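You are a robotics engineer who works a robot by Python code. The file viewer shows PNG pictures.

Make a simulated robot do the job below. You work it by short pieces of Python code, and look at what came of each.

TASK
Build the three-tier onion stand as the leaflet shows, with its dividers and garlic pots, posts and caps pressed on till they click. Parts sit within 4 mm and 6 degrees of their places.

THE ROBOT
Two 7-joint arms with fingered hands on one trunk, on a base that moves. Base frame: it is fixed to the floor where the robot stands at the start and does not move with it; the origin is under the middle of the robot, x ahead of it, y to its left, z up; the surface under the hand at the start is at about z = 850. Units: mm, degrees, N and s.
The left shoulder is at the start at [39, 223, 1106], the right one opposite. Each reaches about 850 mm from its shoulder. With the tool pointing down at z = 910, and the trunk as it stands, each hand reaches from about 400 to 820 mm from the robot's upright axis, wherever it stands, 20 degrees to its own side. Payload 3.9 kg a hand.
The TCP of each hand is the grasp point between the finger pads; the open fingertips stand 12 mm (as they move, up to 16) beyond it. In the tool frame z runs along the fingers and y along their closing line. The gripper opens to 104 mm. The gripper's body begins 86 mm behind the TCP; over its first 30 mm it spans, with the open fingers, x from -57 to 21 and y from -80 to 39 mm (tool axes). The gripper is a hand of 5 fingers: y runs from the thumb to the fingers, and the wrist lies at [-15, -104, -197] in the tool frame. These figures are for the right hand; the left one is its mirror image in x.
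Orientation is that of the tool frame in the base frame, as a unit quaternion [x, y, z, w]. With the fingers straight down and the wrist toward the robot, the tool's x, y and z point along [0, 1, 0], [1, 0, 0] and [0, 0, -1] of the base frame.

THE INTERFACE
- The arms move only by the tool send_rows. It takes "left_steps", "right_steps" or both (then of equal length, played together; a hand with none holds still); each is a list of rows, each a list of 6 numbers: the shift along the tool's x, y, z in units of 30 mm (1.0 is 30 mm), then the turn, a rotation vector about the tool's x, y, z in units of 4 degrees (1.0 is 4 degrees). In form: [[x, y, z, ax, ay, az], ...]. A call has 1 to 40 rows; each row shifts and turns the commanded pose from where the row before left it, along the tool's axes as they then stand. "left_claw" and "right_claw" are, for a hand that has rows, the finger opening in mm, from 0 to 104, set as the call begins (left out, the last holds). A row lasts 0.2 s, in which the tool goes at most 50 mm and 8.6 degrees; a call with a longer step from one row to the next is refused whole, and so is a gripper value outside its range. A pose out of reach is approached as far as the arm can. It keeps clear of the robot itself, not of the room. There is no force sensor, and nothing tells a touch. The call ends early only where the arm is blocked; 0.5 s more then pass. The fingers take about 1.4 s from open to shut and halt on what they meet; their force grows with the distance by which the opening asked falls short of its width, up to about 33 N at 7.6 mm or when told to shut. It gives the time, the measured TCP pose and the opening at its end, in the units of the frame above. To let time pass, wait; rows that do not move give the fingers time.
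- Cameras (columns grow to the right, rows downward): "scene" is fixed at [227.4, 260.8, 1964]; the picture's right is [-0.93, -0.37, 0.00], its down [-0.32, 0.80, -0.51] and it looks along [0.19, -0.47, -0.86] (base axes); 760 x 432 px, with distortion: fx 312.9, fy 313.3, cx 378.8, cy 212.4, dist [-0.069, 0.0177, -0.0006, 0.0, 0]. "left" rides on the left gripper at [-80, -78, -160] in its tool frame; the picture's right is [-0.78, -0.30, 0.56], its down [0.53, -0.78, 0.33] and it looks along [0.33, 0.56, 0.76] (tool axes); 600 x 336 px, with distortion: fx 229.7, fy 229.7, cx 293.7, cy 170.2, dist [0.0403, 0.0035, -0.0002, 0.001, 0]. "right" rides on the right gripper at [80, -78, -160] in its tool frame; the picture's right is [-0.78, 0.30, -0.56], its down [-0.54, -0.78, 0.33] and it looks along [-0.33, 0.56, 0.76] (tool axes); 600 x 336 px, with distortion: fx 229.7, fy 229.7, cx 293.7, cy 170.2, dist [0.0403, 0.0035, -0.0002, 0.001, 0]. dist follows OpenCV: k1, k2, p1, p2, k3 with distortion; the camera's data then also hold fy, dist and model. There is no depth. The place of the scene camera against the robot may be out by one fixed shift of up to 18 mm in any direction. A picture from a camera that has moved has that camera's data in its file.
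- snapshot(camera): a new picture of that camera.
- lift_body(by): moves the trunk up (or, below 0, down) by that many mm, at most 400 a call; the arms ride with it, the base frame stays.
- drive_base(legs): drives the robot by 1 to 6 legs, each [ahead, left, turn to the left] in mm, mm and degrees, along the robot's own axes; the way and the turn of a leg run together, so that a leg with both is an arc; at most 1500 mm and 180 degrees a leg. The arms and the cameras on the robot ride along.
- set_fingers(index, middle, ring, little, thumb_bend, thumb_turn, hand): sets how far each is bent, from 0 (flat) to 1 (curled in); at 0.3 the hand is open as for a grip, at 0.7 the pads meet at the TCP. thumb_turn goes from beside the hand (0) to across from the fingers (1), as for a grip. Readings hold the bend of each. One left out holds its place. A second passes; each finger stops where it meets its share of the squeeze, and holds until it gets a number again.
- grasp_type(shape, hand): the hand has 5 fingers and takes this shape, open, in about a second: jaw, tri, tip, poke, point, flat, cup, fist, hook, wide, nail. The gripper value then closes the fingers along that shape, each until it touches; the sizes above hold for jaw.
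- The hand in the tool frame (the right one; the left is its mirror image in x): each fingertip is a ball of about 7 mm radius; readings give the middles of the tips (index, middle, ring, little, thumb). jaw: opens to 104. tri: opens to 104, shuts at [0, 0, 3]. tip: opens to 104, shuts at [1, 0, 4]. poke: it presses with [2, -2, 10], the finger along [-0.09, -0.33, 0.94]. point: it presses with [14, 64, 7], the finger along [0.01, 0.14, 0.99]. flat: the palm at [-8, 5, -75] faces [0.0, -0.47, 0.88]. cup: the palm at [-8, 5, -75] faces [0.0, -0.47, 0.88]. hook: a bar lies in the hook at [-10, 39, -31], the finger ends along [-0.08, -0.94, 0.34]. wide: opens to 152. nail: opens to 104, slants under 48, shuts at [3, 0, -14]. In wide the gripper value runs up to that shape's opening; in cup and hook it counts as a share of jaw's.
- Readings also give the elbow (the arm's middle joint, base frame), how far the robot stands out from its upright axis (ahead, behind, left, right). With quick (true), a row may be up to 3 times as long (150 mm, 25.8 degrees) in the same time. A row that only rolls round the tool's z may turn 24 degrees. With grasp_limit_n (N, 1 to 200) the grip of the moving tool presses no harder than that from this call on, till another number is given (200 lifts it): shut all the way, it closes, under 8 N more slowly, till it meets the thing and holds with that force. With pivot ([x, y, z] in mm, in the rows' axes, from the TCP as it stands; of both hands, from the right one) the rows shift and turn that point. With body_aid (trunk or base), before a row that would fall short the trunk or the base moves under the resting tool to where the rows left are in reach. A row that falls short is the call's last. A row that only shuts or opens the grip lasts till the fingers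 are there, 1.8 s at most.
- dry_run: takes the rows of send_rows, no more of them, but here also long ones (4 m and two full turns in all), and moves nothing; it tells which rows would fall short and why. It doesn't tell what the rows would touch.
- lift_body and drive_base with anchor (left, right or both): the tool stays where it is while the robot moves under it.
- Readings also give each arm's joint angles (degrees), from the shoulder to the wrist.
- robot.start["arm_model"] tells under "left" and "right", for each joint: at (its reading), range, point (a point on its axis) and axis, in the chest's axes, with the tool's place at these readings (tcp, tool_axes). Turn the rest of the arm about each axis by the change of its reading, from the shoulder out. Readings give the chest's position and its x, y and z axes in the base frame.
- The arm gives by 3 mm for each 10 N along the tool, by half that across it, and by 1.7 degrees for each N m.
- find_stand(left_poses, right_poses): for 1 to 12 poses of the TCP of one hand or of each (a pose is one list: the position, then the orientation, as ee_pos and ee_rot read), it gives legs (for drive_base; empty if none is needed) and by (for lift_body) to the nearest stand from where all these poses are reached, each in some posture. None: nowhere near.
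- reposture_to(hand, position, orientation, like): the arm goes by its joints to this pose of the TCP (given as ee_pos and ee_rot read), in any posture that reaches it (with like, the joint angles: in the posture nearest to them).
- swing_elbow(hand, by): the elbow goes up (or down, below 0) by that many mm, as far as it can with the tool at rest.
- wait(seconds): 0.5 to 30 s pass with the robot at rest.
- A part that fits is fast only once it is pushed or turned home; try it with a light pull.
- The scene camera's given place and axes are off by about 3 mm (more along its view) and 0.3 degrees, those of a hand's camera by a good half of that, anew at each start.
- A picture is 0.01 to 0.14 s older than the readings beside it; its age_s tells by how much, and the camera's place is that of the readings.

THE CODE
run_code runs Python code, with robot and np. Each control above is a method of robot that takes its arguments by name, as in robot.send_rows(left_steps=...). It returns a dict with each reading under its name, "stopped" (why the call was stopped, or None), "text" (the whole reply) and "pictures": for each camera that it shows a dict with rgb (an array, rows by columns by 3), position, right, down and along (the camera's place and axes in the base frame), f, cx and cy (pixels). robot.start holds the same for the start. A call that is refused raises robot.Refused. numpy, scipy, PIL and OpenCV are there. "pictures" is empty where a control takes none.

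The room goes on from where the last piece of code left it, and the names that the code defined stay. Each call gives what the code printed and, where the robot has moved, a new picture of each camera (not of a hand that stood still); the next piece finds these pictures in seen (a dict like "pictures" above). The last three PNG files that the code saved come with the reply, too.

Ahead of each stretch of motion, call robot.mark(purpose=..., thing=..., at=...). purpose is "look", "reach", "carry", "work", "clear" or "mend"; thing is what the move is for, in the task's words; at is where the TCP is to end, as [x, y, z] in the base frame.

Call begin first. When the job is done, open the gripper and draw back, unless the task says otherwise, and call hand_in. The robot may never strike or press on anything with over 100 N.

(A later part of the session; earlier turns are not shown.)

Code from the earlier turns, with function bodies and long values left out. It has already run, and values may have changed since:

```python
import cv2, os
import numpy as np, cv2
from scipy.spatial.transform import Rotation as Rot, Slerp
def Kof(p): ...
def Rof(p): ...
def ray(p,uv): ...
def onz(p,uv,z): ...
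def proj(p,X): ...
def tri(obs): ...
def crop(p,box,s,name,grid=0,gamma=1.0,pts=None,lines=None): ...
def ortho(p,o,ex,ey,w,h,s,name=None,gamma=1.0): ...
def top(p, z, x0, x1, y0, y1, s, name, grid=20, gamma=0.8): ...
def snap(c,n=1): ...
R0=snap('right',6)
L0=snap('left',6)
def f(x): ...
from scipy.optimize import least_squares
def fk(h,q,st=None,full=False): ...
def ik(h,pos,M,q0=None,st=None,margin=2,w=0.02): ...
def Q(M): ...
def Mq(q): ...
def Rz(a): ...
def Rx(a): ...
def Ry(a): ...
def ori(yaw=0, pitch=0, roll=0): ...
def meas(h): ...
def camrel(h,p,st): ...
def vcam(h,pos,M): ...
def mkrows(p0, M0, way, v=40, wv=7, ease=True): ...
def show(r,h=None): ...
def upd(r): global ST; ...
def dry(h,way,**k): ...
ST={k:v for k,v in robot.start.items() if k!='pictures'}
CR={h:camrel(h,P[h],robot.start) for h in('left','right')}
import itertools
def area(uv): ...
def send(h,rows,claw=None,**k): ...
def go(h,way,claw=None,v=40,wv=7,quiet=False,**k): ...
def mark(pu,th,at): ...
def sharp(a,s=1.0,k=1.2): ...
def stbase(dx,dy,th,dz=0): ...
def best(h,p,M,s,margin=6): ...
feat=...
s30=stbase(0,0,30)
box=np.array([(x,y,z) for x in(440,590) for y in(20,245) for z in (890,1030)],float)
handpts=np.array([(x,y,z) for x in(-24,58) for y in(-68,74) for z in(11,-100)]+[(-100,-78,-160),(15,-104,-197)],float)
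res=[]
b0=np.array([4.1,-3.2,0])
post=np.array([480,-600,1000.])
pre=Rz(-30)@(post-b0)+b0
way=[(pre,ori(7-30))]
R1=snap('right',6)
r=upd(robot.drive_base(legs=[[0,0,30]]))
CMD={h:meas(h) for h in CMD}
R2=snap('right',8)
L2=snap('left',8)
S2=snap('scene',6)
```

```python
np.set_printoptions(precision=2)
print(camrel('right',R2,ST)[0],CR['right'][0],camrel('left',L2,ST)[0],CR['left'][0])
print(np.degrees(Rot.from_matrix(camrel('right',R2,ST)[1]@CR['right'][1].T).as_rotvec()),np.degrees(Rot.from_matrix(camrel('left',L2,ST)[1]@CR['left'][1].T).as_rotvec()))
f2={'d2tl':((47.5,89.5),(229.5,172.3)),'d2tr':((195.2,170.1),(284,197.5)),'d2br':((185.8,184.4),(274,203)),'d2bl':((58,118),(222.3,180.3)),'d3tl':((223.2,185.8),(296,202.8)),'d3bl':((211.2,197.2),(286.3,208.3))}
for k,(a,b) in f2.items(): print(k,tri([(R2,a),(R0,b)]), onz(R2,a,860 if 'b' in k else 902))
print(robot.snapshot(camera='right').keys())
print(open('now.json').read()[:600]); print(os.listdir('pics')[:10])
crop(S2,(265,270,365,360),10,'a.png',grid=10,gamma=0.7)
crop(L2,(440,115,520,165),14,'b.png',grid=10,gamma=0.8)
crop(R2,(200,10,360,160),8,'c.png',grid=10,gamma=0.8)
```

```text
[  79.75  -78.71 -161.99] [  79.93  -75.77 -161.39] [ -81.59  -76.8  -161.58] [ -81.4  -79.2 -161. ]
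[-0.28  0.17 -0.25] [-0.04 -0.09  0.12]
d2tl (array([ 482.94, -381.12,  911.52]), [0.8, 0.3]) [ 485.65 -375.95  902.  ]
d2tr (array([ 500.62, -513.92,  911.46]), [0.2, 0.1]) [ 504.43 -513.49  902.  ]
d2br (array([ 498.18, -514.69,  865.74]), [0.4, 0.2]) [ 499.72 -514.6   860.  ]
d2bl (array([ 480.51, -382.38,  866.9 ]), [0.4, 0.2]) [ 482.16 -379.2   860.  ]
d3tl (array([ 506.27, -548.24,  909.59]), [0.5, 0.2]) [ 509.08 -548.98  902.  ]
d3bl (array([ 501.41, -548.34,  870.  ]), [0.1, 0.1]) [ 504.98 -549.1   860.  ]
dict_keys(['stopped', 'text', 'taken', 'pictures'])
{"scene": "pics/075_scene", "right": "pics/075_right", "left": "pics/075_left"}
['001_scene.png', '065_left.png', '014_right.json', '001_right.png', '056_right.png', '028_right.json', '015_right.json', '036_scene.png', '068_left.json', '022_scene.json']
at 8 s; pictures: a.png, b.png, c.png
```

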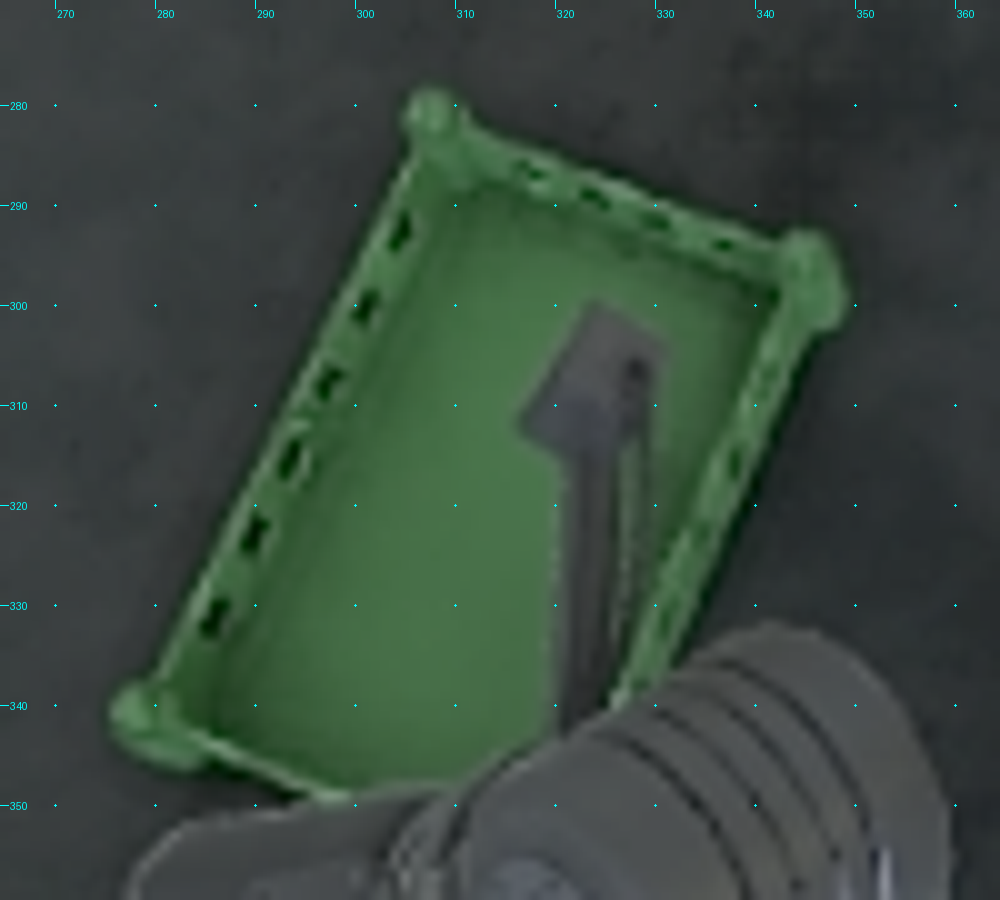

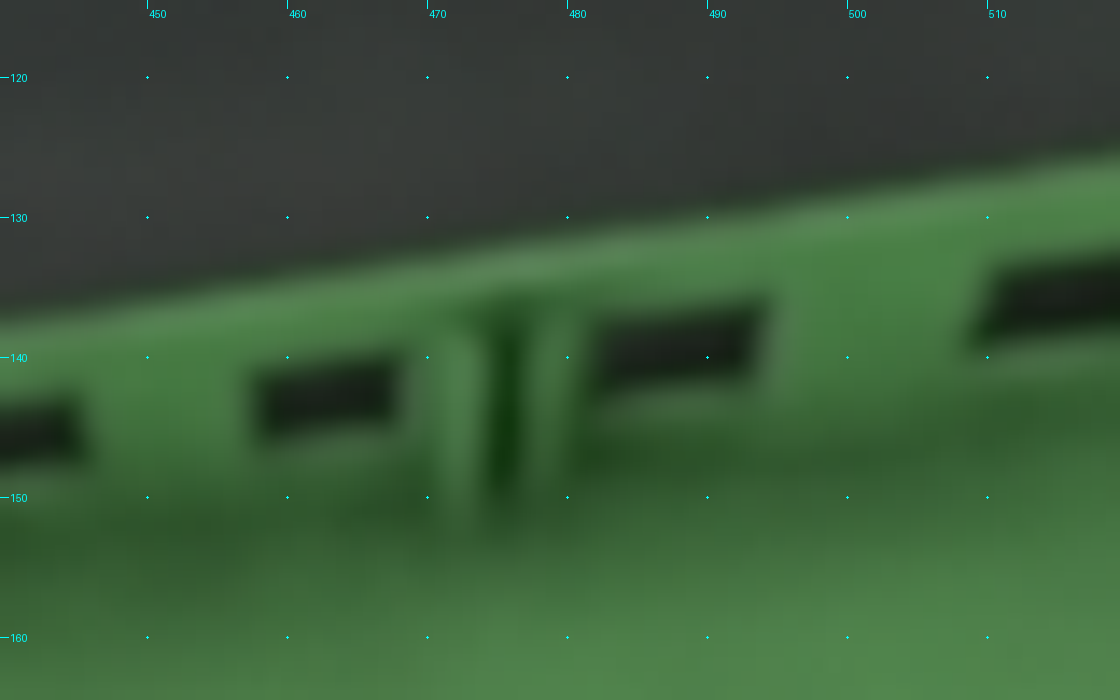

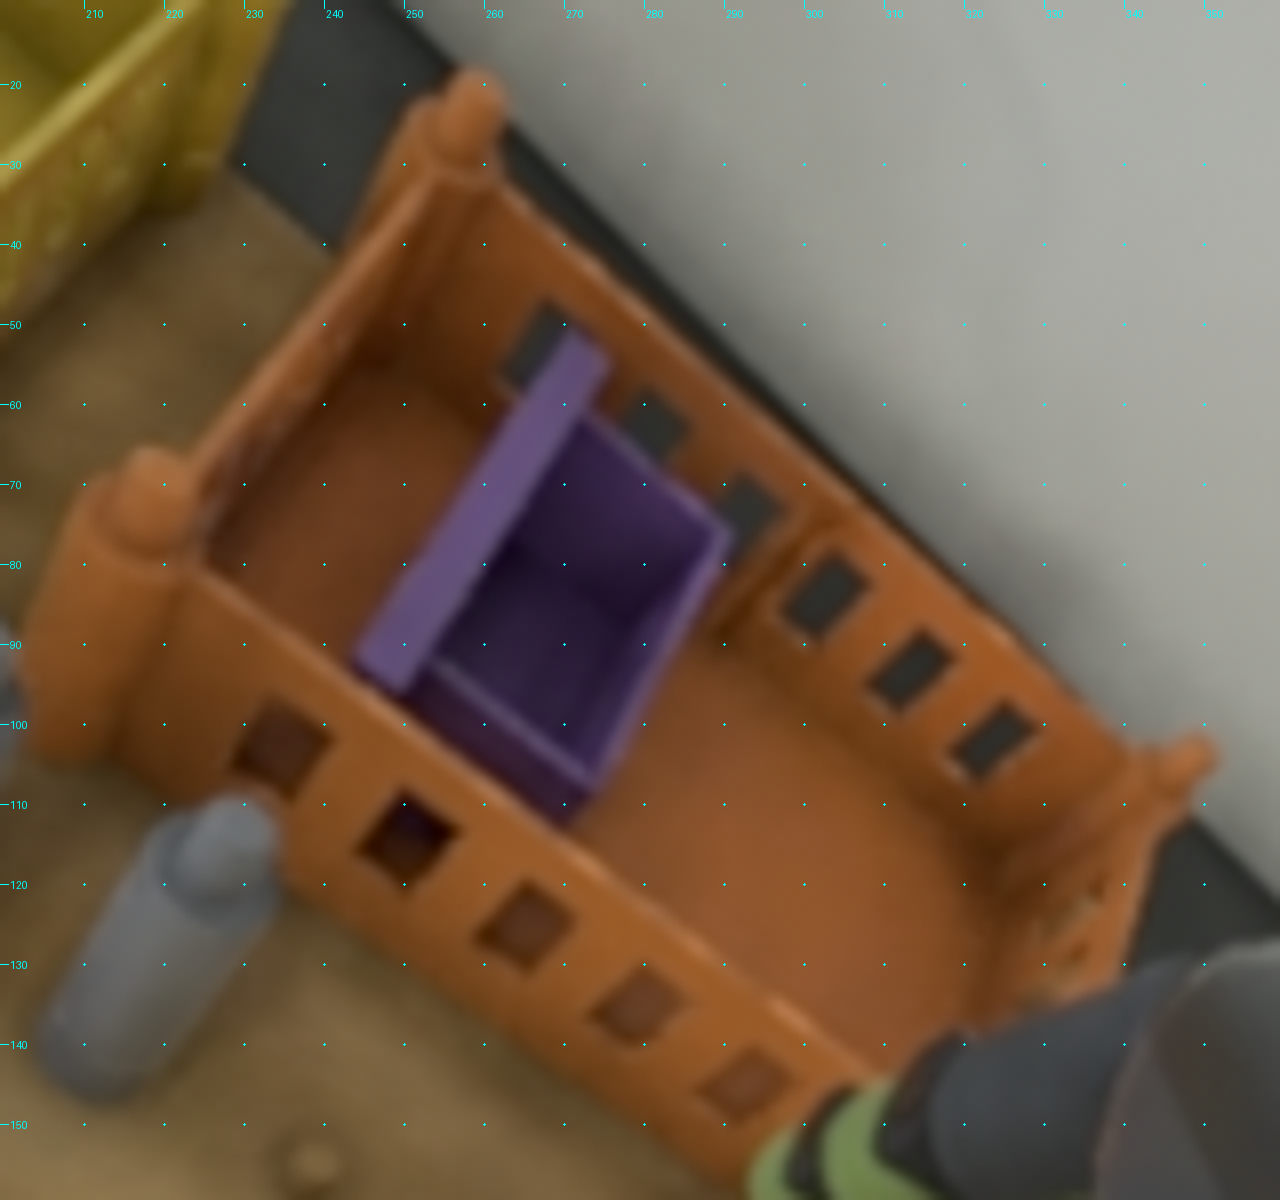

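```python
import time
lib4=r'''
from scipy.ndimage import map_coordinates
def seg(a,b,n=None,trim=0.08):
    a=np.array(a,float);b=np.array(b,float); n=n or 8
    return a+np.linspace(trim,1-trim,n)[:,None]*(b-a)
def perp(ax):
    u=np.cross(ax,[1,0,0]) if abs(ax[0])<.9 else np.cross(ax,[0,1,0]); u/=np.linalg.norm(u); return u,np.cross(ax,u)
def cylframe(c,ax,cam):
    ax=np.array(ax,float); d=np.array(cam)-c; d=d-(d@ax)*ax; D=np.linalg.norm(d); u=d/D
    return u,np.cross(ax,u),D
def sil(c,ax,r,h0,h1,cam,sides=(1,-1),n=8):
    c=np.array(c,float); ax=np.array(ax,float); u,w,D=cylframe(c,ax,cam); a=np.arccos(min(r/D,.99))
    return [seg(c+h0*ax+r*(np.cos(a)*u+s*np.sin(a)*w),c+h1*ax+r*(np.cos(a)*u+s*np.sin(a)*w),n,0) for s in sides]
def arc(c,ax,r,h,cam,a0,a1,n=8):
    # angle 0 faces the camera
    c=np.array(c,float); ax=np.array(ax,float); u,w,D=cylframe(c,ax,cam); t=np.radians(np.linspace(a0,a1,n))
    return c+h*ax+r*(np.cos(t)[:,None]*u+np.sin(t)[:,None]*w)
def adj(p,d):
    q=dict(p); R=Rot.from_rotvec(np.radians(d[3:6])).as_matrix(); W=Rof(p)@R.T
    q.update(position=np.array(p['position'])+d[:3],right=W[0],down=W[1],along=W[2]); return q
def prep(p):
    if '_f' not in p:
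        a=np.asarray(p['rgb'],np.float32); p['_f']=cv2.GaussianBlur(a,(0,0),0.5)
    return p['_f']
def findedges(p,curves,rad,thr=4,mask=None):
    img=prep(p); T=[];N=[];Wt=[]
    for C in curves:
        uv=proj(p,C); t=np.gradient(uv,axis=0); t/=np.linalg.norm(t,axis=1)[:,None]+1e-9; nn=np.c_[-t[:,1],t[:,0]]
        s=np.arange(-rad-1,rad+1.01,.25)
        prof=0
        for o in(-.7,0,.7):
            g=uv[:,None]+o*t[:,None]+s[None,:,None]*nn[:,None]
            prof=prof+np.stack([cv2.remap(img[...,c],g[...,0].astype(np.float32),g[...,1].astype(np.float32),cv2.INTER_CUBIC) for c in range(3)],-1)/3
        gr=np.linalg.norm(prof[:,4:]-prof[:,:-4],axis=-1); ss=s[2:-2]
        for i in range(len(C)):
            g=gr[i]; pk=[j for j in range(1,len(g)-1) if g[j]>=g[j-1] and g[j]>g[j+1] and g[j]>thr]
            ok=3<uv[i,0]<img.shape[1]-4 and 3<uv[i,1]<img.shape[0]-4
            if ok and mask is not None: ok=not mask[int(uv[i,1]),int(uv[i,0])]
            if not pk or not ok: T.append(uv[i]);N.append(nn[i]);Wt.append(0);continue
            j=max(pk,key=lambda j:g[j]*np.exp(-.5*(ss[j]/rad)**2))
            o=ss[j]+.25*.5*(g[j-1]-g[j+1])/(g[j-1]-2*g[j]+g[j+1]-1e-9)
            T.append(uv[i]+o*nn[i]);N.append(nn[i]);Wt.append(min(1,g[j]/12))
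    return np.array(T),np.array(N),np.array(Wt)
def efit(model,par,free,views,camsig=None,rads=(4,3,2,1.5),prior=None,verbose=True):
    # model(par,view,i)->curves ; free: names ; camsig: list of (mm,deg) or None per view
    par=dict(par); nv=len(views); camsig=camsig or [None]*nv; prior=prior or {}
    ci=[i for i in range(nv) if camsig[i]]; x=np.r_[[par[k] for k in free],np.zeros(6*len(ci))]; nf=len(free)
    for v in views: prep(v)
    def un(x):
        q=dict(par); q.update(zip(free,x[:nf])); vs=list(views)
        for j,i in enumerate(ci): vs[i]=adj(views[i],x[nf+6*j:nf+6*j+6])
        return q,vs
    for rad in rads:
        q,vs=un(x); E=[findedges(v,model(q,v,i),rad,mask=v.get('mask')) for i,v in enumerate(vs)]
        def f(x,raw=False):
            q,vs=un(x); out=[]
            for i,v in enumerate(vs):
                T,N,Wt=E[i]; r=((proj(v,np.vstack(model(q,v,i)))-T)*N).sum(1)
                out.append(r[Wt>0] if raw else np.sign(r)*np.sqrt(np.log1p((r/.5)**2))*Wt)
            if raw: return out
            for j,i in enumerate(ci): out.append(x[nf+6*j:nf+6*j+6]/np.repeat(camsig[i],3))
            out.append([(q[k]-m)/s for k,(m,s) in prior.items()])
            return np.concatenate(out)
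        r=least_squares(f,x,max_nfev=15,diff_step=None); x=r.x
    q,vs=un(x)
    if verbose:
        try: sd=np.sqrt(np.diag(np.linalg.pinv(r.jac.T@r.jac)))
        except Exception: sd=x*0
        print(' '.join(f'{k}={q[k]:.2f}({s:.2f})' for k,s in zip(free,sd)))
        print('  med res',[(round(float(np.median(np.abs(a))),2),len(a)) if len(a) else None for a in f(x,True)],'cam',x[nf:].reshape(-1,6).round(2).tolist())
    return q,vs
def overlay(p,curves,name,pad=12,size=1100,gamma=0.8,box=None):
    uv=proj(p,np.vstack(curves)); H,W=p['rgb'].shape[:2]
    box=box or (int(max(0,uv[:,0].min()-pad)),int(max(0,uv[:,1].min()-pad)),int(min(W,uv[:,0].max()+pad)),int(min(H,uv[:,1].max()+pad)))
    crop(p,box,min(16,size/max(box[2]-box[0],box[3]-box[1])),name,grid=10 if box[2]-box[0]<170 else 20,gamma=gamma,lines=curves)
ZA=np.array([0,0,1.])
def pose(q,pre=''):
    return np.array([q[pre+'x'],q[pre+'y'],q[pre+'z']]),Rz(q[pre+'yaw'])@Ry(q.get(pre+'ry',0))@Rx(q.get(pre+'rx',0))
'''
open('lib4.py','w').write(lib4); exec(lib4)
def mkmask(h,p):
    m=np.zeros((336,600),np.uint8)
    pl=np.array([(290,150),(310,138),(345,122),(385,122),(470,185),(600,225),(600,336),(400,336),(372,262),(285,300),(260,310),(244,290),(275,255),(300,225),(325,195),(300,180)])
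    if h=='left': pl[:,0]=587-pl[:,0]
    cv2.fillPoly(m,[pl],1); p['mask']=m; return p
for p in (R0,R2): mkmask('right',p)
for p in (L0,L2): mkmask('left',p)
# manual points on orange tray / windows to get a first idea of sizes
T8=lambda x,y:(200+x/8-.5,10+y/8-.5)
for k,a,z in [('NLtop',T8(165,478),931),('FLtop',T8(482,92),931),('FRtop',T8(1195,755),931),('FRbase',T8(1170,775),917),('NLbase',T8(142,520),917),('FLbase',T8(462,138),917)]: print(k,onz(R2,a,z))
print('green L2',onz(L2,[(391,143.5),(393,233)],921),'L0',onz(L0,[(346.5,197.5),(393,286)],921))
print('greenS',onz(S2,[(307.5,280),(344.5,295),(277.7,340.7)],921))
```

```text
NLtop [ 621.29 -455.96  931.  ]
FLtop [ 759.07 -437.47  931.  ]
FRtop [ 780.71 -641.52  931.  ]
FRbase [ 789.87 -644.45  917.  ]
NLbase [ 624.31 -454.5   917.  ]
FLbase [ 764.44 -436.82  917.  ]
green L2 [[568.94 245.27 921.  ]
 [428.03 243.09 921.  ]] L0 [[573.64  32.2  921.  ]
 [434.94  30.79 921.  ]]
greenS [[584.36  33.42 921.  ]
 [443.72  32.49 921.  ]
 [577.98 246.5  921.  ]]
at 8 s; pictures: none, as the robot has not moved
```

```python
lib5=r'''
TG=dict(a=70,b=105,rc=10.5,hw=55,rp=6,hp=69,wo=1.5,wt=3,wp=28,ww=14,w0=18,w1=38)
def tray_curves(q,cam,pre='',parts='wcpb',corners=None,walls=None):
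    o,R=pose(q,pre); c=R.T@(np.array(cam)-o); a,b=q['a'],q['b']; C=[]
    for k,(sx,sy) in enumerate(((-1,1),(1,1),(1,-1),(-1,-1))):   # NL, FL, FR, NR
        if corners is not None and k not in corners: continue
        cc=np.array([sx*a,sy*b,0.])
        if 'p' in parts:
            C.append(arc(cc,ZA,q['rp']-q.get('ch',0.7),q['hp'],c,110,250,6))
            C+=sil(cc,ZA,q['rp'],q['hw']+6,q['hp']-2,c,n=3)
        if 'c' in parts:
            for S in sil(cc,ZA,q['rc'],6,q['hw']-3,c,n=5):
                d=S[0]-cc; out=(d[0]*sx>0 or d[1]*sy>0)
                if q.get('vis'+pre+str(k)) is None: pass
                if (d[0]*sx+d[1]*sy)>-3: C.append(S)
                else: C.append(S+np.array([0,0,1e5]))
    for k,(ax,s) in enumerate(((0,-1),(1,1),(0,1),(1,-1))):  # near, left, far, right
        if walls is not None and k not in walls: continue
        half,L=(a,b) if ax==0 else (b,a)
        out=s*(half+q['wo']); inn=s*(half+q['wo']-q['wt'])
        P3=(lambda u,t,z:[u,t,z]) if ax==0 else (lambda u,t,z:[t,u,z])
        facing=(c[ax]-out)*s>0
        back,front=(inn,out) if facing else (out,inn)
        if 'w' in parts: C.append(seg(P3(back,-L+16,q['hw']),P3(back,L-16,q['hw']),14,0))
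        if 'b' in parts:
            S=seg(P3(out,-L+16,q.get('zb',0)),P3(out,L-16,q.get('zb',0)),10,0); C.append(S if facing else S+[0,0,1e5])
        if 'o' in parts and ax==0:
            for i in range(6):
                t0=(i-2.5)*q['wp']-q['ww']/2; t1=t0+q['ww']
                C.append(seg(P3(front,t0,q['w1']),P3(front,t1,q['w1']),2,.3))
                C.append(seg(P3(back,t0,q['w0']),P3(back,t1,q['w0']),2,.3))
                for t,sg in((t0,-1),(t1,1)):
                    u=front if (c[1]-t)*sg>0 else back
                    C.append(seg(P3(u,t,q['w0']+4),P3(u,t,q['w1']),2,.3))
    return [S@R.T+o for S in C]
def vis(p,C): return [S for S in C if (proj(p,S)>-1e3).all() and abs(S[0,2])<5e3]
'''
open('lib5.py','w').write(lib5); exec(lib5)
q=dict(TG,ox=700,oy=-551,oz=862,oyaw=7.3, yx=669,yy=-296,yz=862,yyaw=7.3,gx=501,gy=137,gz=852,gyaw=1)
overlay(R2,vis(R2,tray_curves(q,R2['position'],'o','wcpbo')),'a.png')
overlay(L0,vis(L0,tray_curves(q,L0['position'],'y','wcpbo')),'b.png')
overlay(L2,vis(L2,tray_curves(q,L2['position'],'g','wcpbo')),'c.png')
```

```text
at 8 s; pictures: a.png, b.png, c.png
```

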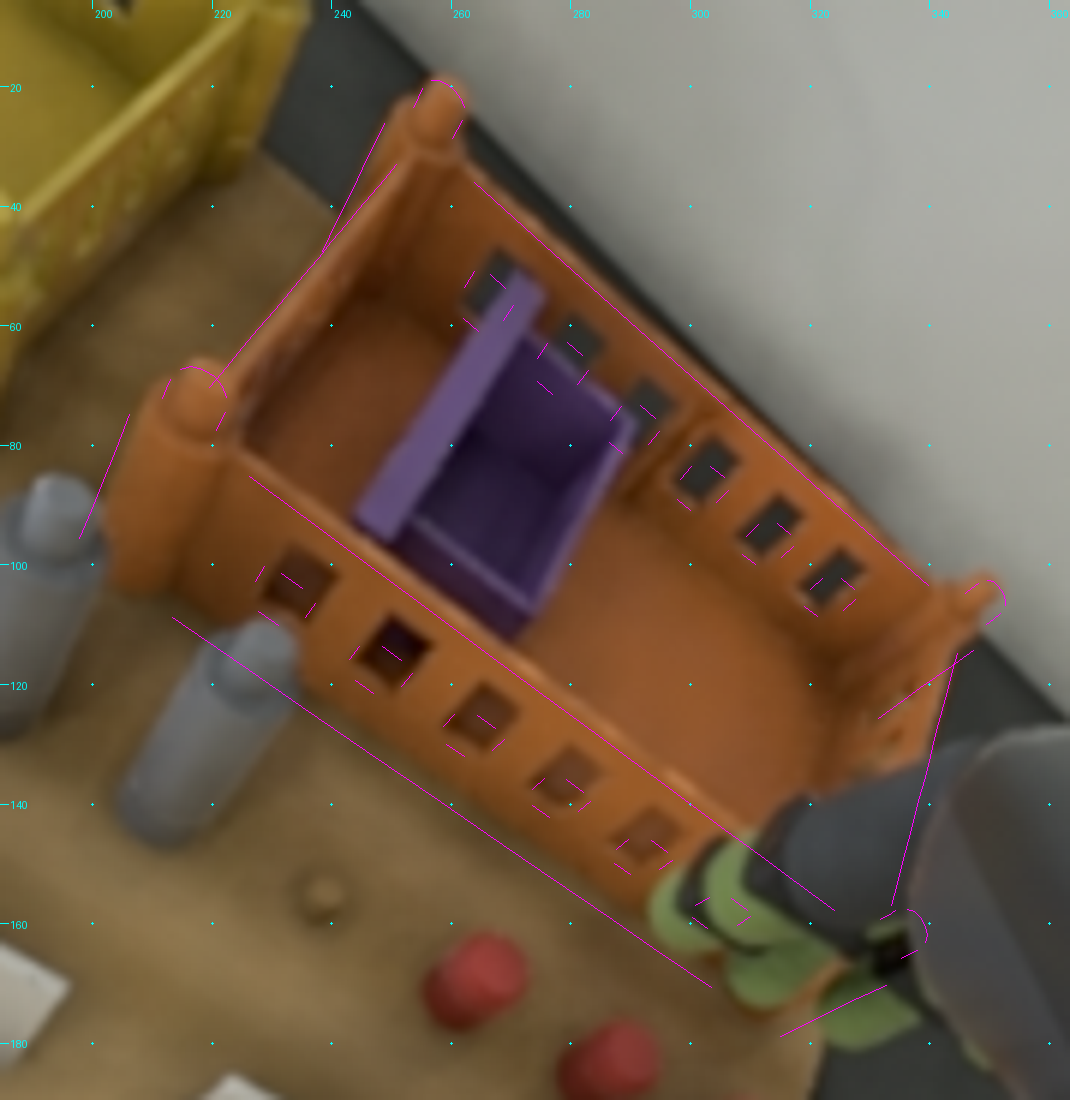

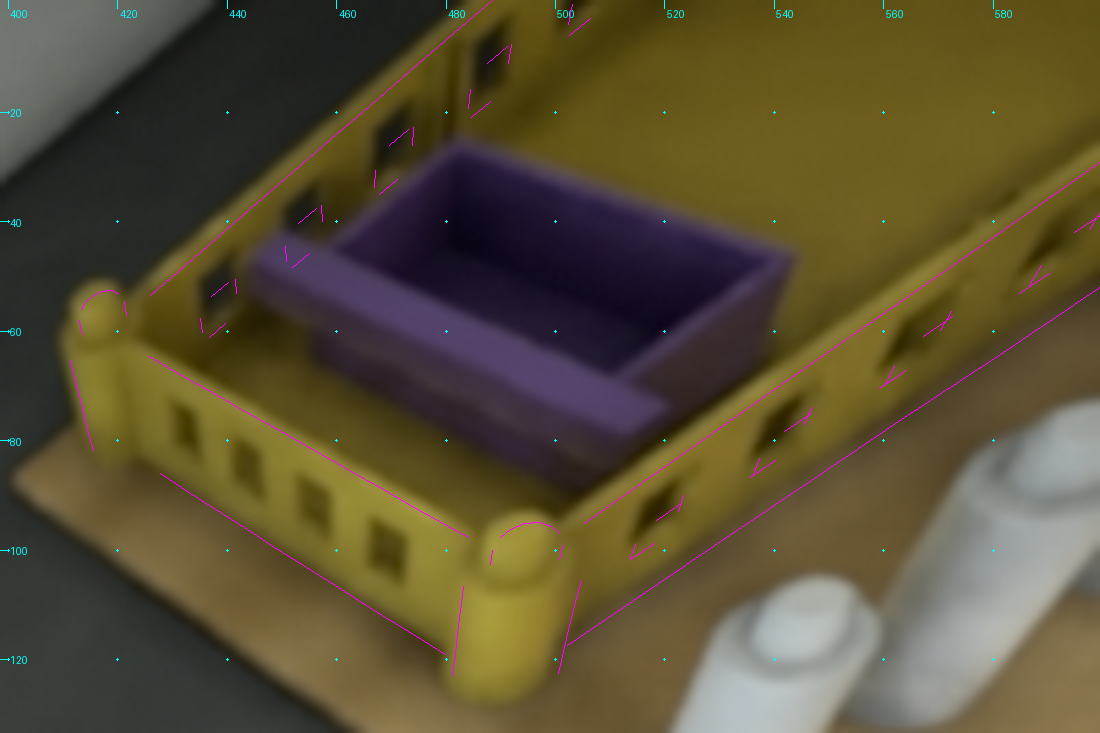

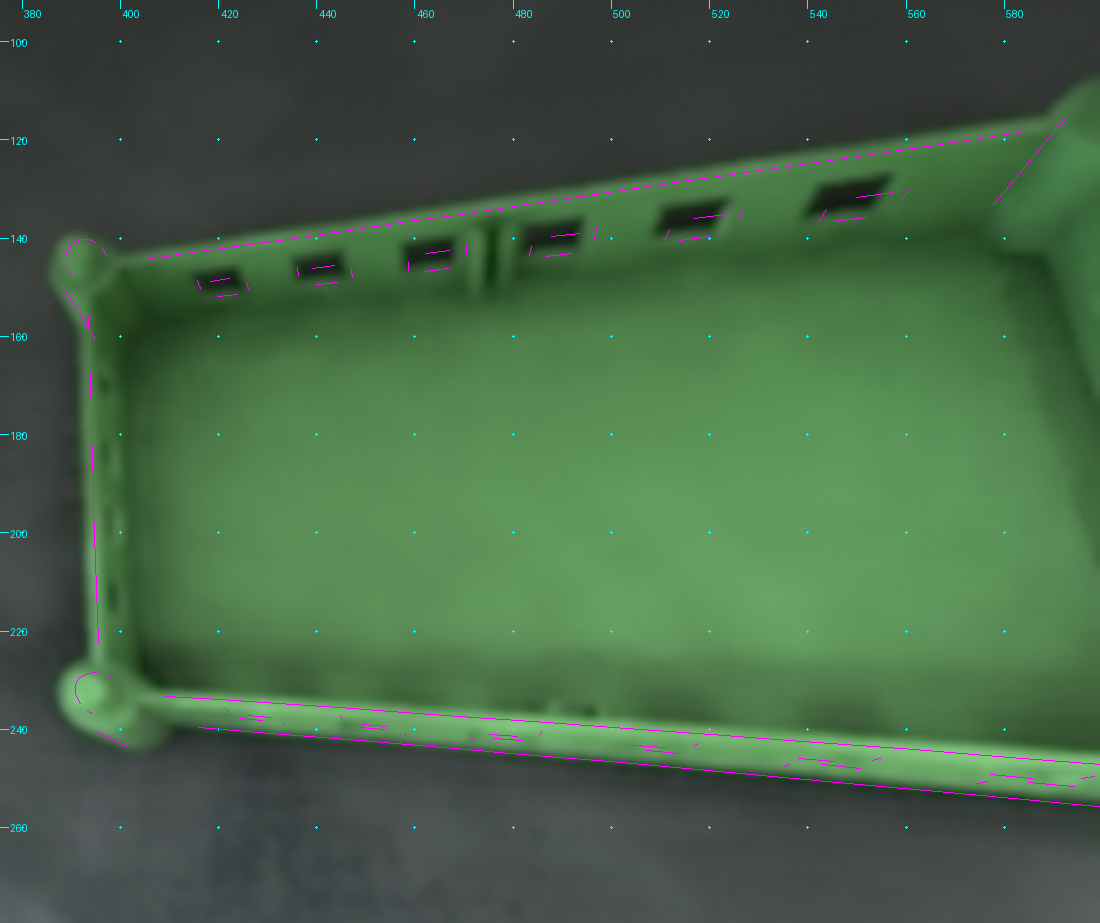

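```python
q=dict(TG,ox=702,oy=-552,oz=863,oyaw=7.3, yx=670,yy=-296,yz=863,yyaw=7.3,gx=501,gy=138,gz=853,gyaw=1,hw=59,hp=71,w0=22,w1=45,wp=27.5,zb=4,ch=1.2,rp=6.5)
VW=[R0,R2,L0,L2]; which=['y','oy','yg','g']
def mdl(q,v,i):
    C=[]
    for t in which[i]:
        C+=tray_curves(dict(q,oz=q['yz']),v['position'],t,'wcpbo')
    return C
fr=['ox','oy','oyaw','yx','yy','yz','yyaw','gx','gy','gz','gyaw','a','b','rc','hp','rp','wo','wp','ww','w0','w1','zb']
q,vs=efit(mdl,q,fr,VW,[(1.5,.2)]*4,rads=(3,2.5,2,1.5,1.2))
q['oz']=q['yz']
overlay(vs[1],vis(vs[1],tray_curves(q,vs[1]['position'],'o','wcpbo')),'a.png')
overlay(vs[2],vis(vs[2],tray_curves(q,vs[2]['position'],'y','wcpbo')),'b.png')
overlay(vs[3],vis(vs[3],tray_curves(q,vs[3]['position'],'g','wcpbo')),'c.png')
```

```text
ox=706.26(1.54) oy=-551.27(1.52) oyaw=7.41(0.14) yx=672.96(1.39) yy=-294.34(1.04) yz=859.12(1.46) yyaw=7.41(0.10) gx=501.80(1.14) gy=138.27(1.41) gz=851.50(1.51) gyaw=1.32(0.12) a=69.89(0.26) b=104.76(0.35) rc=10.53(0.12) hp=72.27(0.25) rp=5.60(0.09) wo=1.44(0.09) wp=27.36(0.10) ww=13.58(0.15) w0=21.11(0.28) w1=46.97(0.22) zb=4.92(0.44)
  med res [(0.11, 219), (0.15, 258), (0.24, 312), (0.18, 166)] cam [[-0.76, 0.13, 1.25, 0.06, 0.04, -0.06], [-0.27, -0.13, 2.4, -0.18, 0.08, -0.1], [1.25, 0.3, -2.15, 0.02, 0.07, 0.16], [-0.22, -0.31, -1.5, -0.08, -0.06, 0.09]]
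at 8 s; pictures: a.png, b.png, c.png
```

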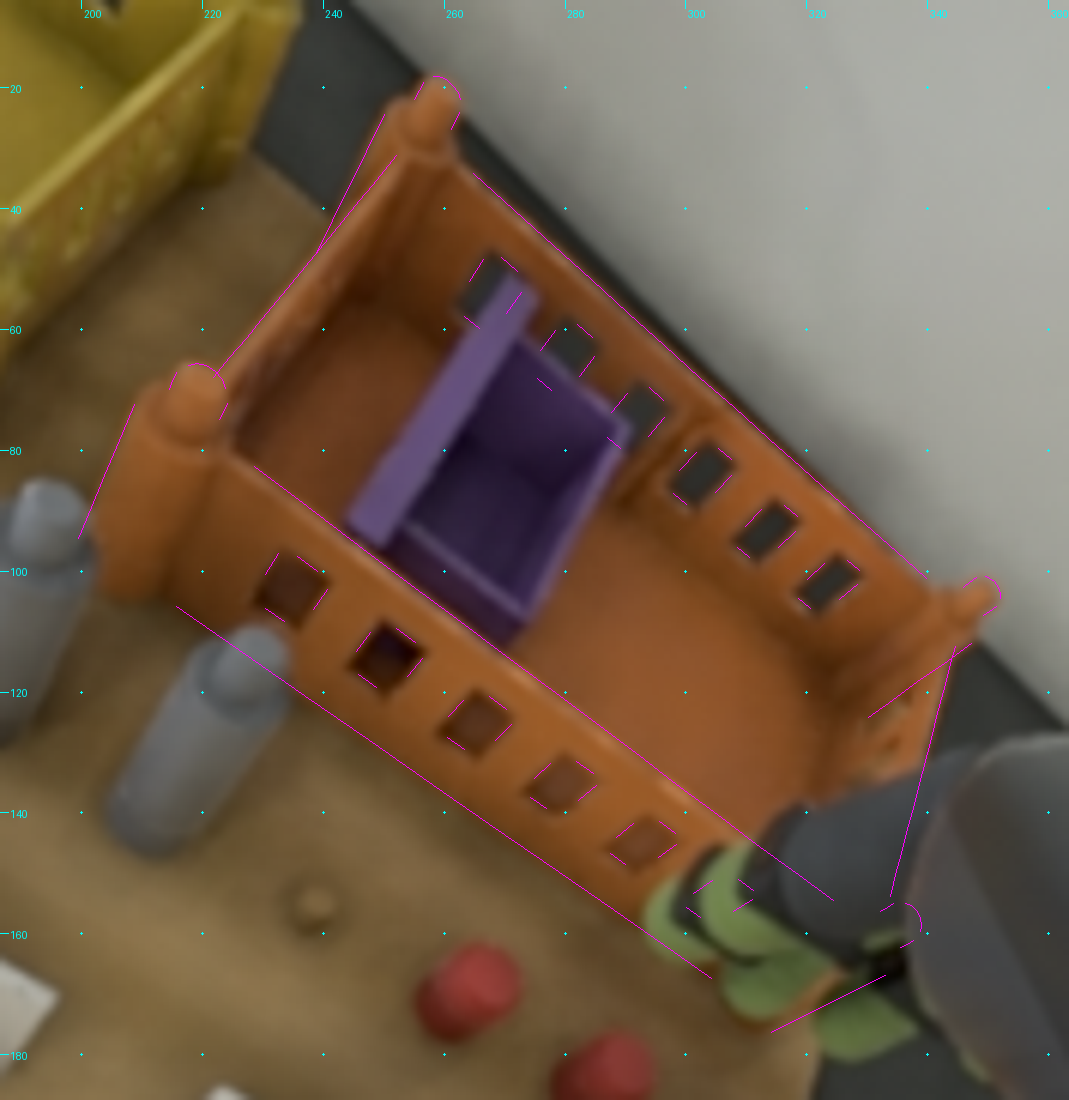

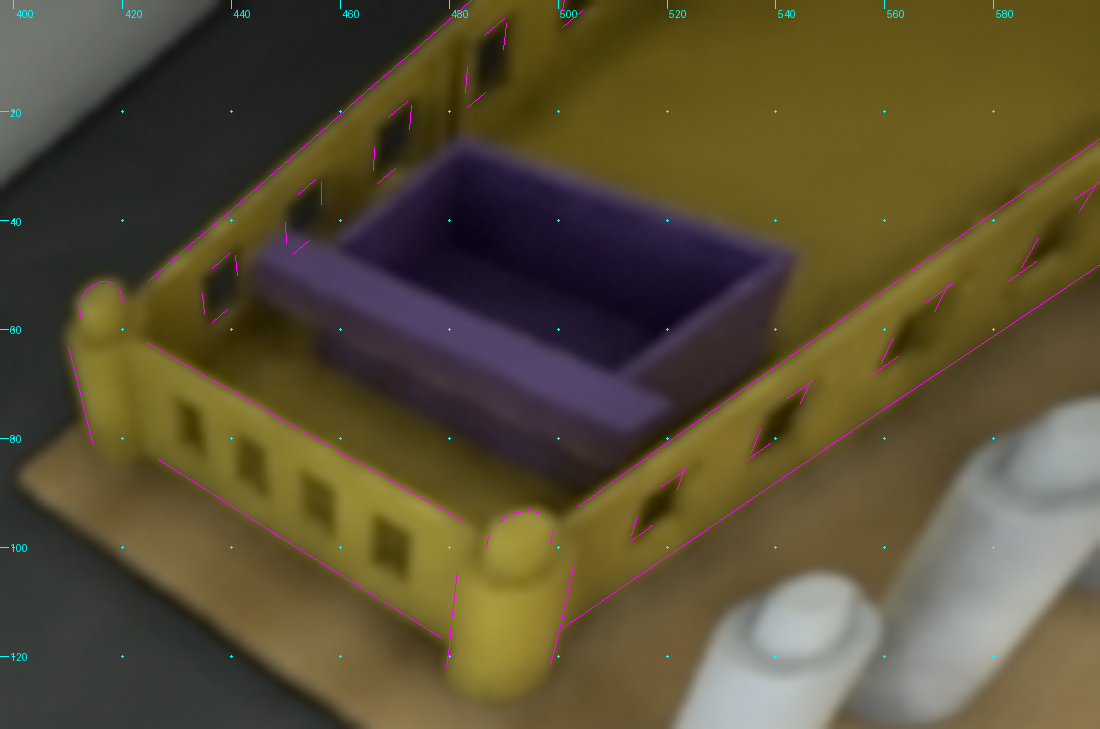

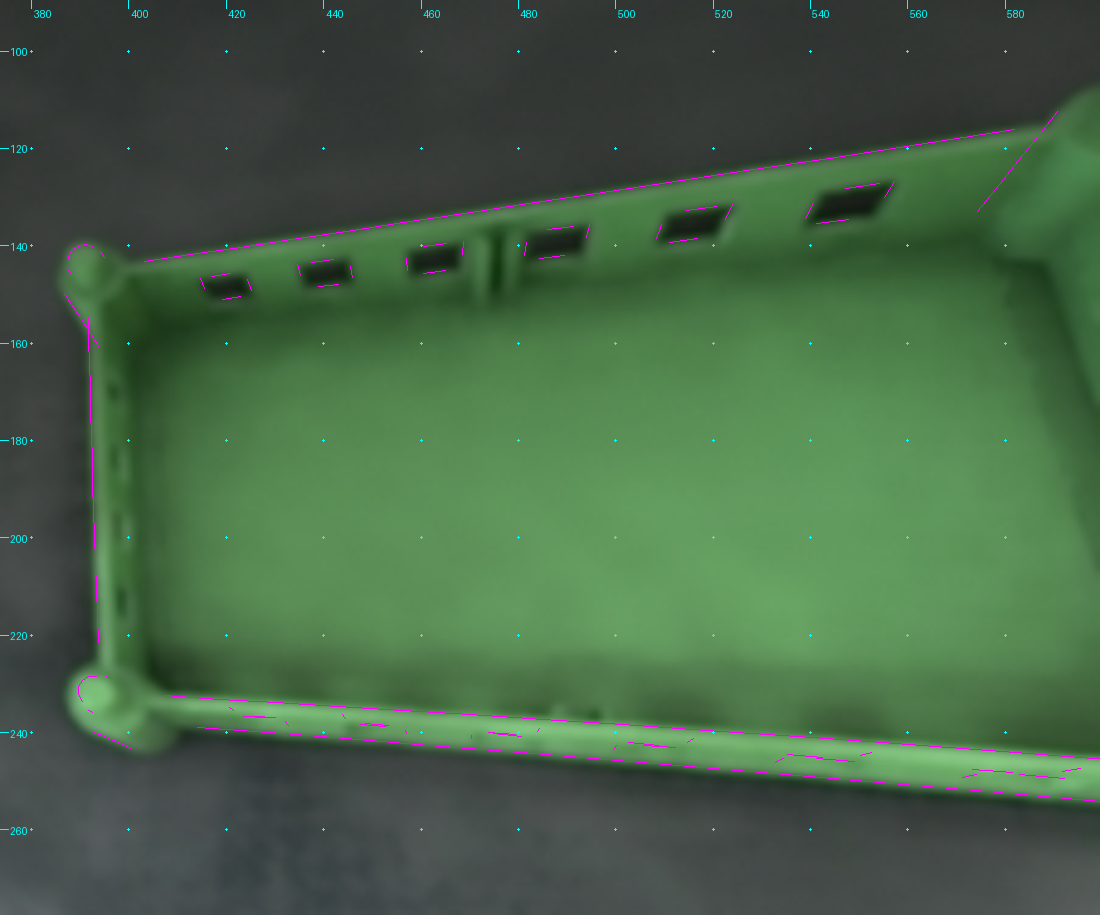

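```python
lib6=r'''
def post_curves(c,ax,r,L,cam,rp=5.8,hp=13,parts='sbtp',ch=1.2):
    c=np.array(c,float); C=[]
    if 's' in parts: C+=sil(c,ax,r,4,L-4,cam,n=8)
    if 'b' in parts: C.append(arc(c,ax,r,0,cam,-70,70,8))
    if 't' in parts: C+=[arc(c,ax,r,L,cam,95,125,3),arc(c,ax,r,L,cam,-95,-125,3)]
    if 'p' in parts: C.append(arc(c,ax,rp-ch,L+hp,cam,120,240,6))
    return C
def cap_curves(c,ax,r,L,cam,rt=None,parts='sbt'):
    c=np.array(c,float); C=[]
    if 's' in parts: C+=sil(c,ax,r,2,L-5,cam,n=4)
    if 'b' in parts: C.append(arc(c,ax,r,0,cam,-75,75,8))
    if 't' in parts: C.append(arc(c,ax,rt or r-1.5,L,cam,120,240,8))
    return C
def div_curves(q,cam,pre,parts='tebf',gap=36):
    # local: X across (thickness), Y along, Z up from the bottom
    o,R=pose(q,pre); c=R.T@(np.array(cam)-o); s=1 if c[0]>0 else -1; t=q['dt']/2; l=q['dl']/2; h=q['dh']; C=[]
    if 't' in parts: C.append(seg([-s*t,-l,h],[-s*t,l,h],14,.04))
    if 'e' in parts:
        for e in(-1,1):
            u=-s*t if (c[1]-e*l)*e>0 else s*t
            C.append(seg([u,e*l,0],[u,e*l,h],6,.12))
    if 'b' in parts: C+=[seg([s*t,-l,0],[s*t,-gap,0],7,.08),seg([s*t,gap,0],[s*t,l,0],7,.08)]
    return [S@R.T+o for S in C]
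'''
open('lib6.py','w').write(lib6); exec(lib6)
Q0=dict(q); V0=vs
yb=7.41; ey=Rz(yb)@[0,1,0]; ex=Rz(yb)@[1,0,0]
q.update(bz=864,wx=531,wy=-206.5,wr=11,wL=84,gr=10,gL=56,pit=43.5,cr=10,cL=22,dt=3,dl=134,dh=45,d2x=491,d2y=-448,dpit=168,php=13)
print(onz(vs[1],[(263,170),(286,184),(307,196.5),(290.5,216),(238.3,155.5)],876))
def pc(q,k): return np.array([q['wx'],q['wy'],q['bz']])-k*q['pit']*(Rz(q['yyaw'])@[0,1,0])
def parts(q,v,i):
    cam=v['position']; C=[]
    ks={0:range(8),1:range(3,8),2:range(2)}.get(i,[])
    for k in ks: C+=post_curves(pc(q,k),ZA,q['wr'] if k<4 else q['gr'],q['wL'] if k<4 else q['gL'],cam,hp=q['php'],rp=q['rp'])
    for k in {0:(0,1),1:(1,2)}.get(i,[]):
        c=np.array([q['d2x'],q['d2y'],q['bz']])-(k-1)*q['dpit']*(Rz(q['yyaw'])@[0,1,0])
        C+=div_curves(dict(q,x=c[0],y=c[1],z=c[2],yaw=q['yyaw']),cam,'')
    return C
overlay(vs[1],parts(q,vs[1],1),'a.png',size=1400)
overlay(vs[0],parts(q,vs[0],0),'b.png',size=1400)
```

```text
[[ 579.45 -585.64  876.  ]
 [ 586.06 -628.86  876.  ]
 [ 593.08 -671.57  876.  ]
 [ 546.07 -659.72  876.  ]
 [ 572.28 -543.71  876.  ]]
at 8 s; pictures: a.png, b.png
```

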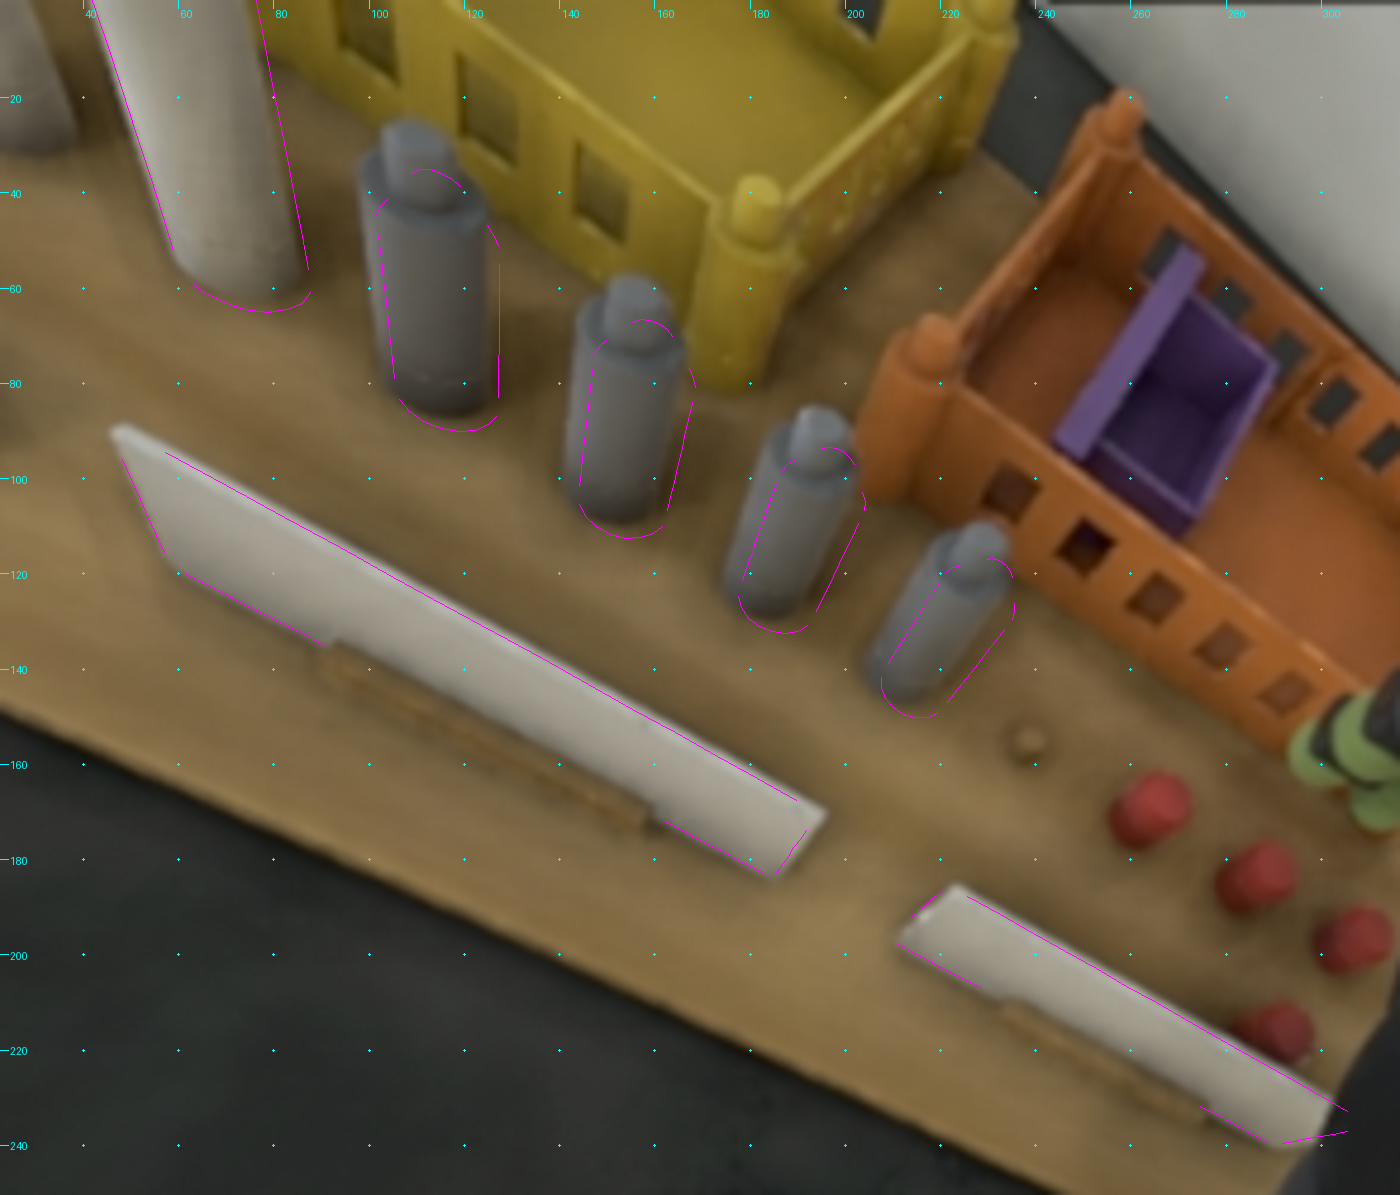

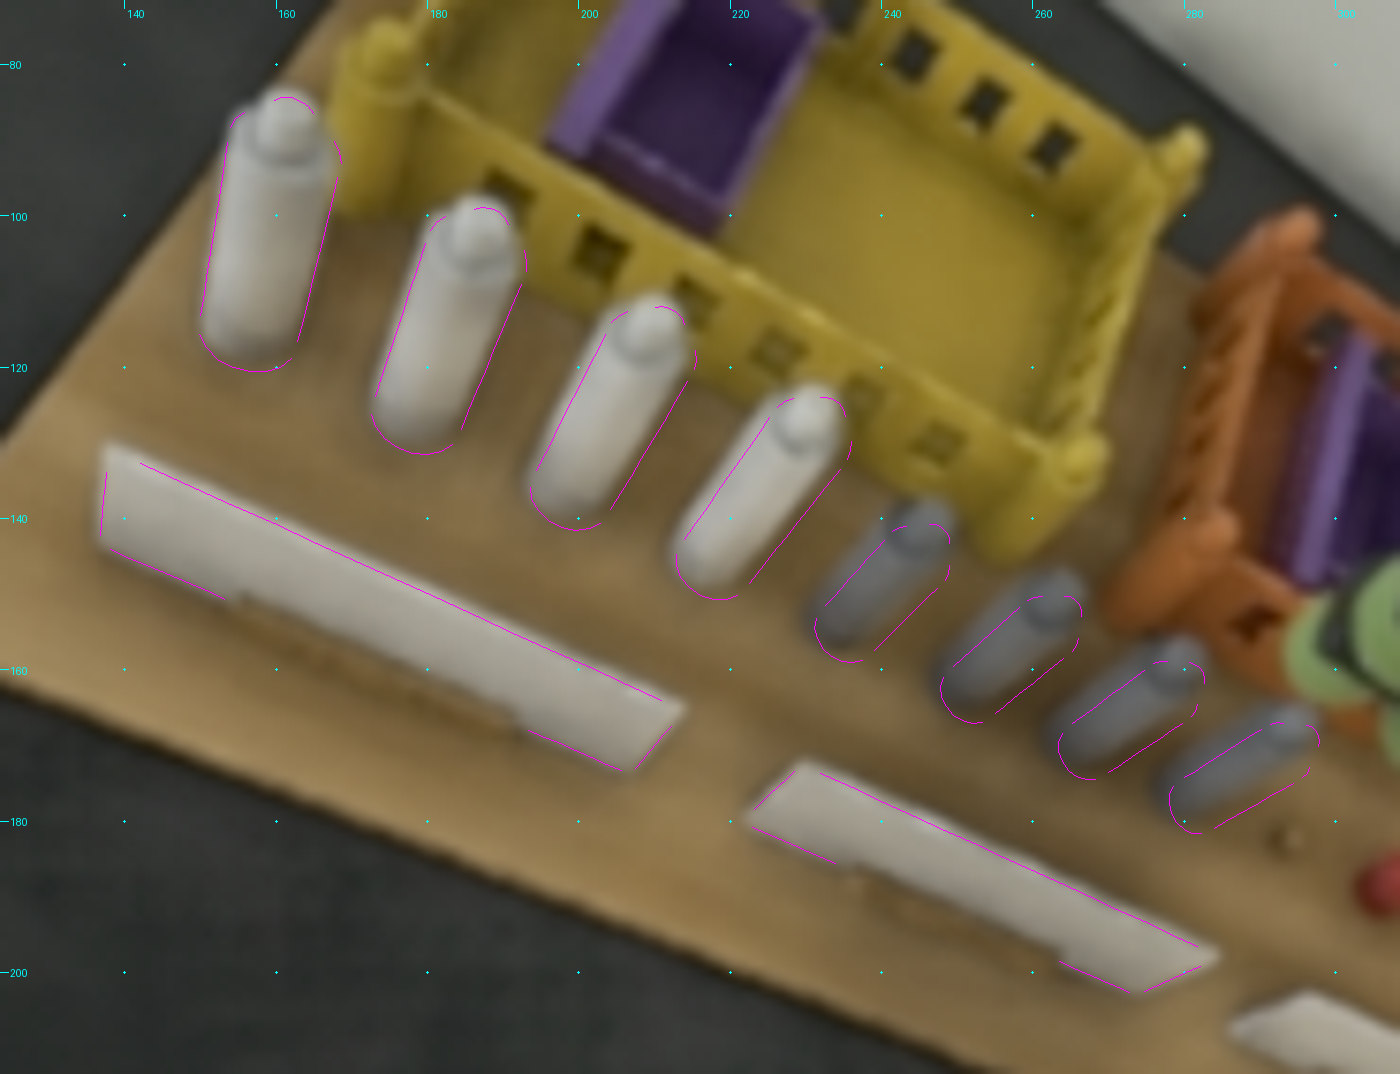

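```python
q.update(pit=43,gL=62,dh=48,d2x=492,bz=865,wx=531.5)
for k in range(8):
    c=pc(q,k)+ (ex*1.5 if k>3 else 0); q[f'p{k}x'],q[f'p{k}y']=c[:2]
for k in range(3):
    c=np.array([q['d2x'],q['d2y'],0])-(k-1)*168*ey; q[f'v{k}x'],q[f'v{k}y']=c[:2]
for k,c in enumerate([(579.5,-585.6),(586,-628.9),(593,-671.6),(546,-659.7)]): q[f'c{k}x'],q[f'c{k}y']=c
def parts(q,v,i):
    cam=v['position']; C=[]
    for k in {0:range(8),1:range(3,8),2:range(2)}.get(i,[]): C+=post_curves([q[f'p{k}x'],q[f'p{k}y'],q['bz']],ZA,q['wr'] if k<4 else q['gr'],q['wL'] if k<4 else q['gL'],cam,hp=q['php'],rp=q['rp'])
    for k in {0:(0,1,2),1:(1,2)}.get(i,[]):
        C+=div_curves(dict(q,x=q[f'v{k}x'],y=q[f'v{k}y'],z=q['bz'],yaw=q['yyaw']),cam,'')
    for k in {0:(0,1),1:range(4)}.get(i,[]):
        C+=cap_curves([q[f'c{k}x'],q[f'c{k}y'],q['bz']],ZA,q['cr'],q['cL'],cam,parts='sbt' if k<3 else 't')
    return C
fr2=[f'p{k}{a}' for k in range(8) for a in 'xy']+[f'v{k}{a}' for k in range(3) for a in 'xy']+[f'c{k}{a}' for k in range(4) for a in 'xy']+['bz','wr','gr','wL','gL','php','dl','dh','cr','cL']
q,vs2=efit(parts,q,fr2,vs[:3],None,rads=(3,2.5,2,1.5))
overlay(vs[1],parts(q,vs[1],1),'a.png',size=1400)
overlay(vs[0],parts(q,vs[0],0),'b.png',size=1400)
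Q0=dict(q)
```

```text
p0x=532.78(0.12) p0y=-205.49(0.12) p1x=538.32(0.13) p1y=-247.87(0.15) p2x=544.23(0.46) p2y=-290.14(0.21) p3x=549.40(0.19) p3y=-332.54(0.19) p4x=554.86(0.20) p4y=-374.94(0.16) p5x=560.36(0.21) p5y=-417.38(0.14) p6x=565.80(0.24) p6y=-459.93(0.13) p7x=571.12(0.28) p7y=-502.52(0.13) v0x=469.56(0.24) v0y=-280.95(0.27) v1x=491.09(0.14) v1y=-448.60(0.17) v2x=512.78(0.20) v2y=-616.24(0.32) c0x=582.01(0.41) c0y=-587.17(0.25) c1x=587.44(0.44) c1y=-629.66(0.34) c2x=592.68(0.47) c2y=-672.15(0.39) c3x=543.33(0.60) c3y=-660.10(0.59) bz=863.11(0.28) wr=10.57(0.05) gr=10.62(0.07) wL=83.13(0.48) gL=63.36(0.45) php=14.66(0.35) dl=135.43(0.30) dh=49.01(0.33) cr=9.98(0.19) cL=23.52(0.73)
  med res [(0.16, 409), (0.12, 315), (0.11, 61)] cam []
at 8 s; pictures: a.png, b.png
```

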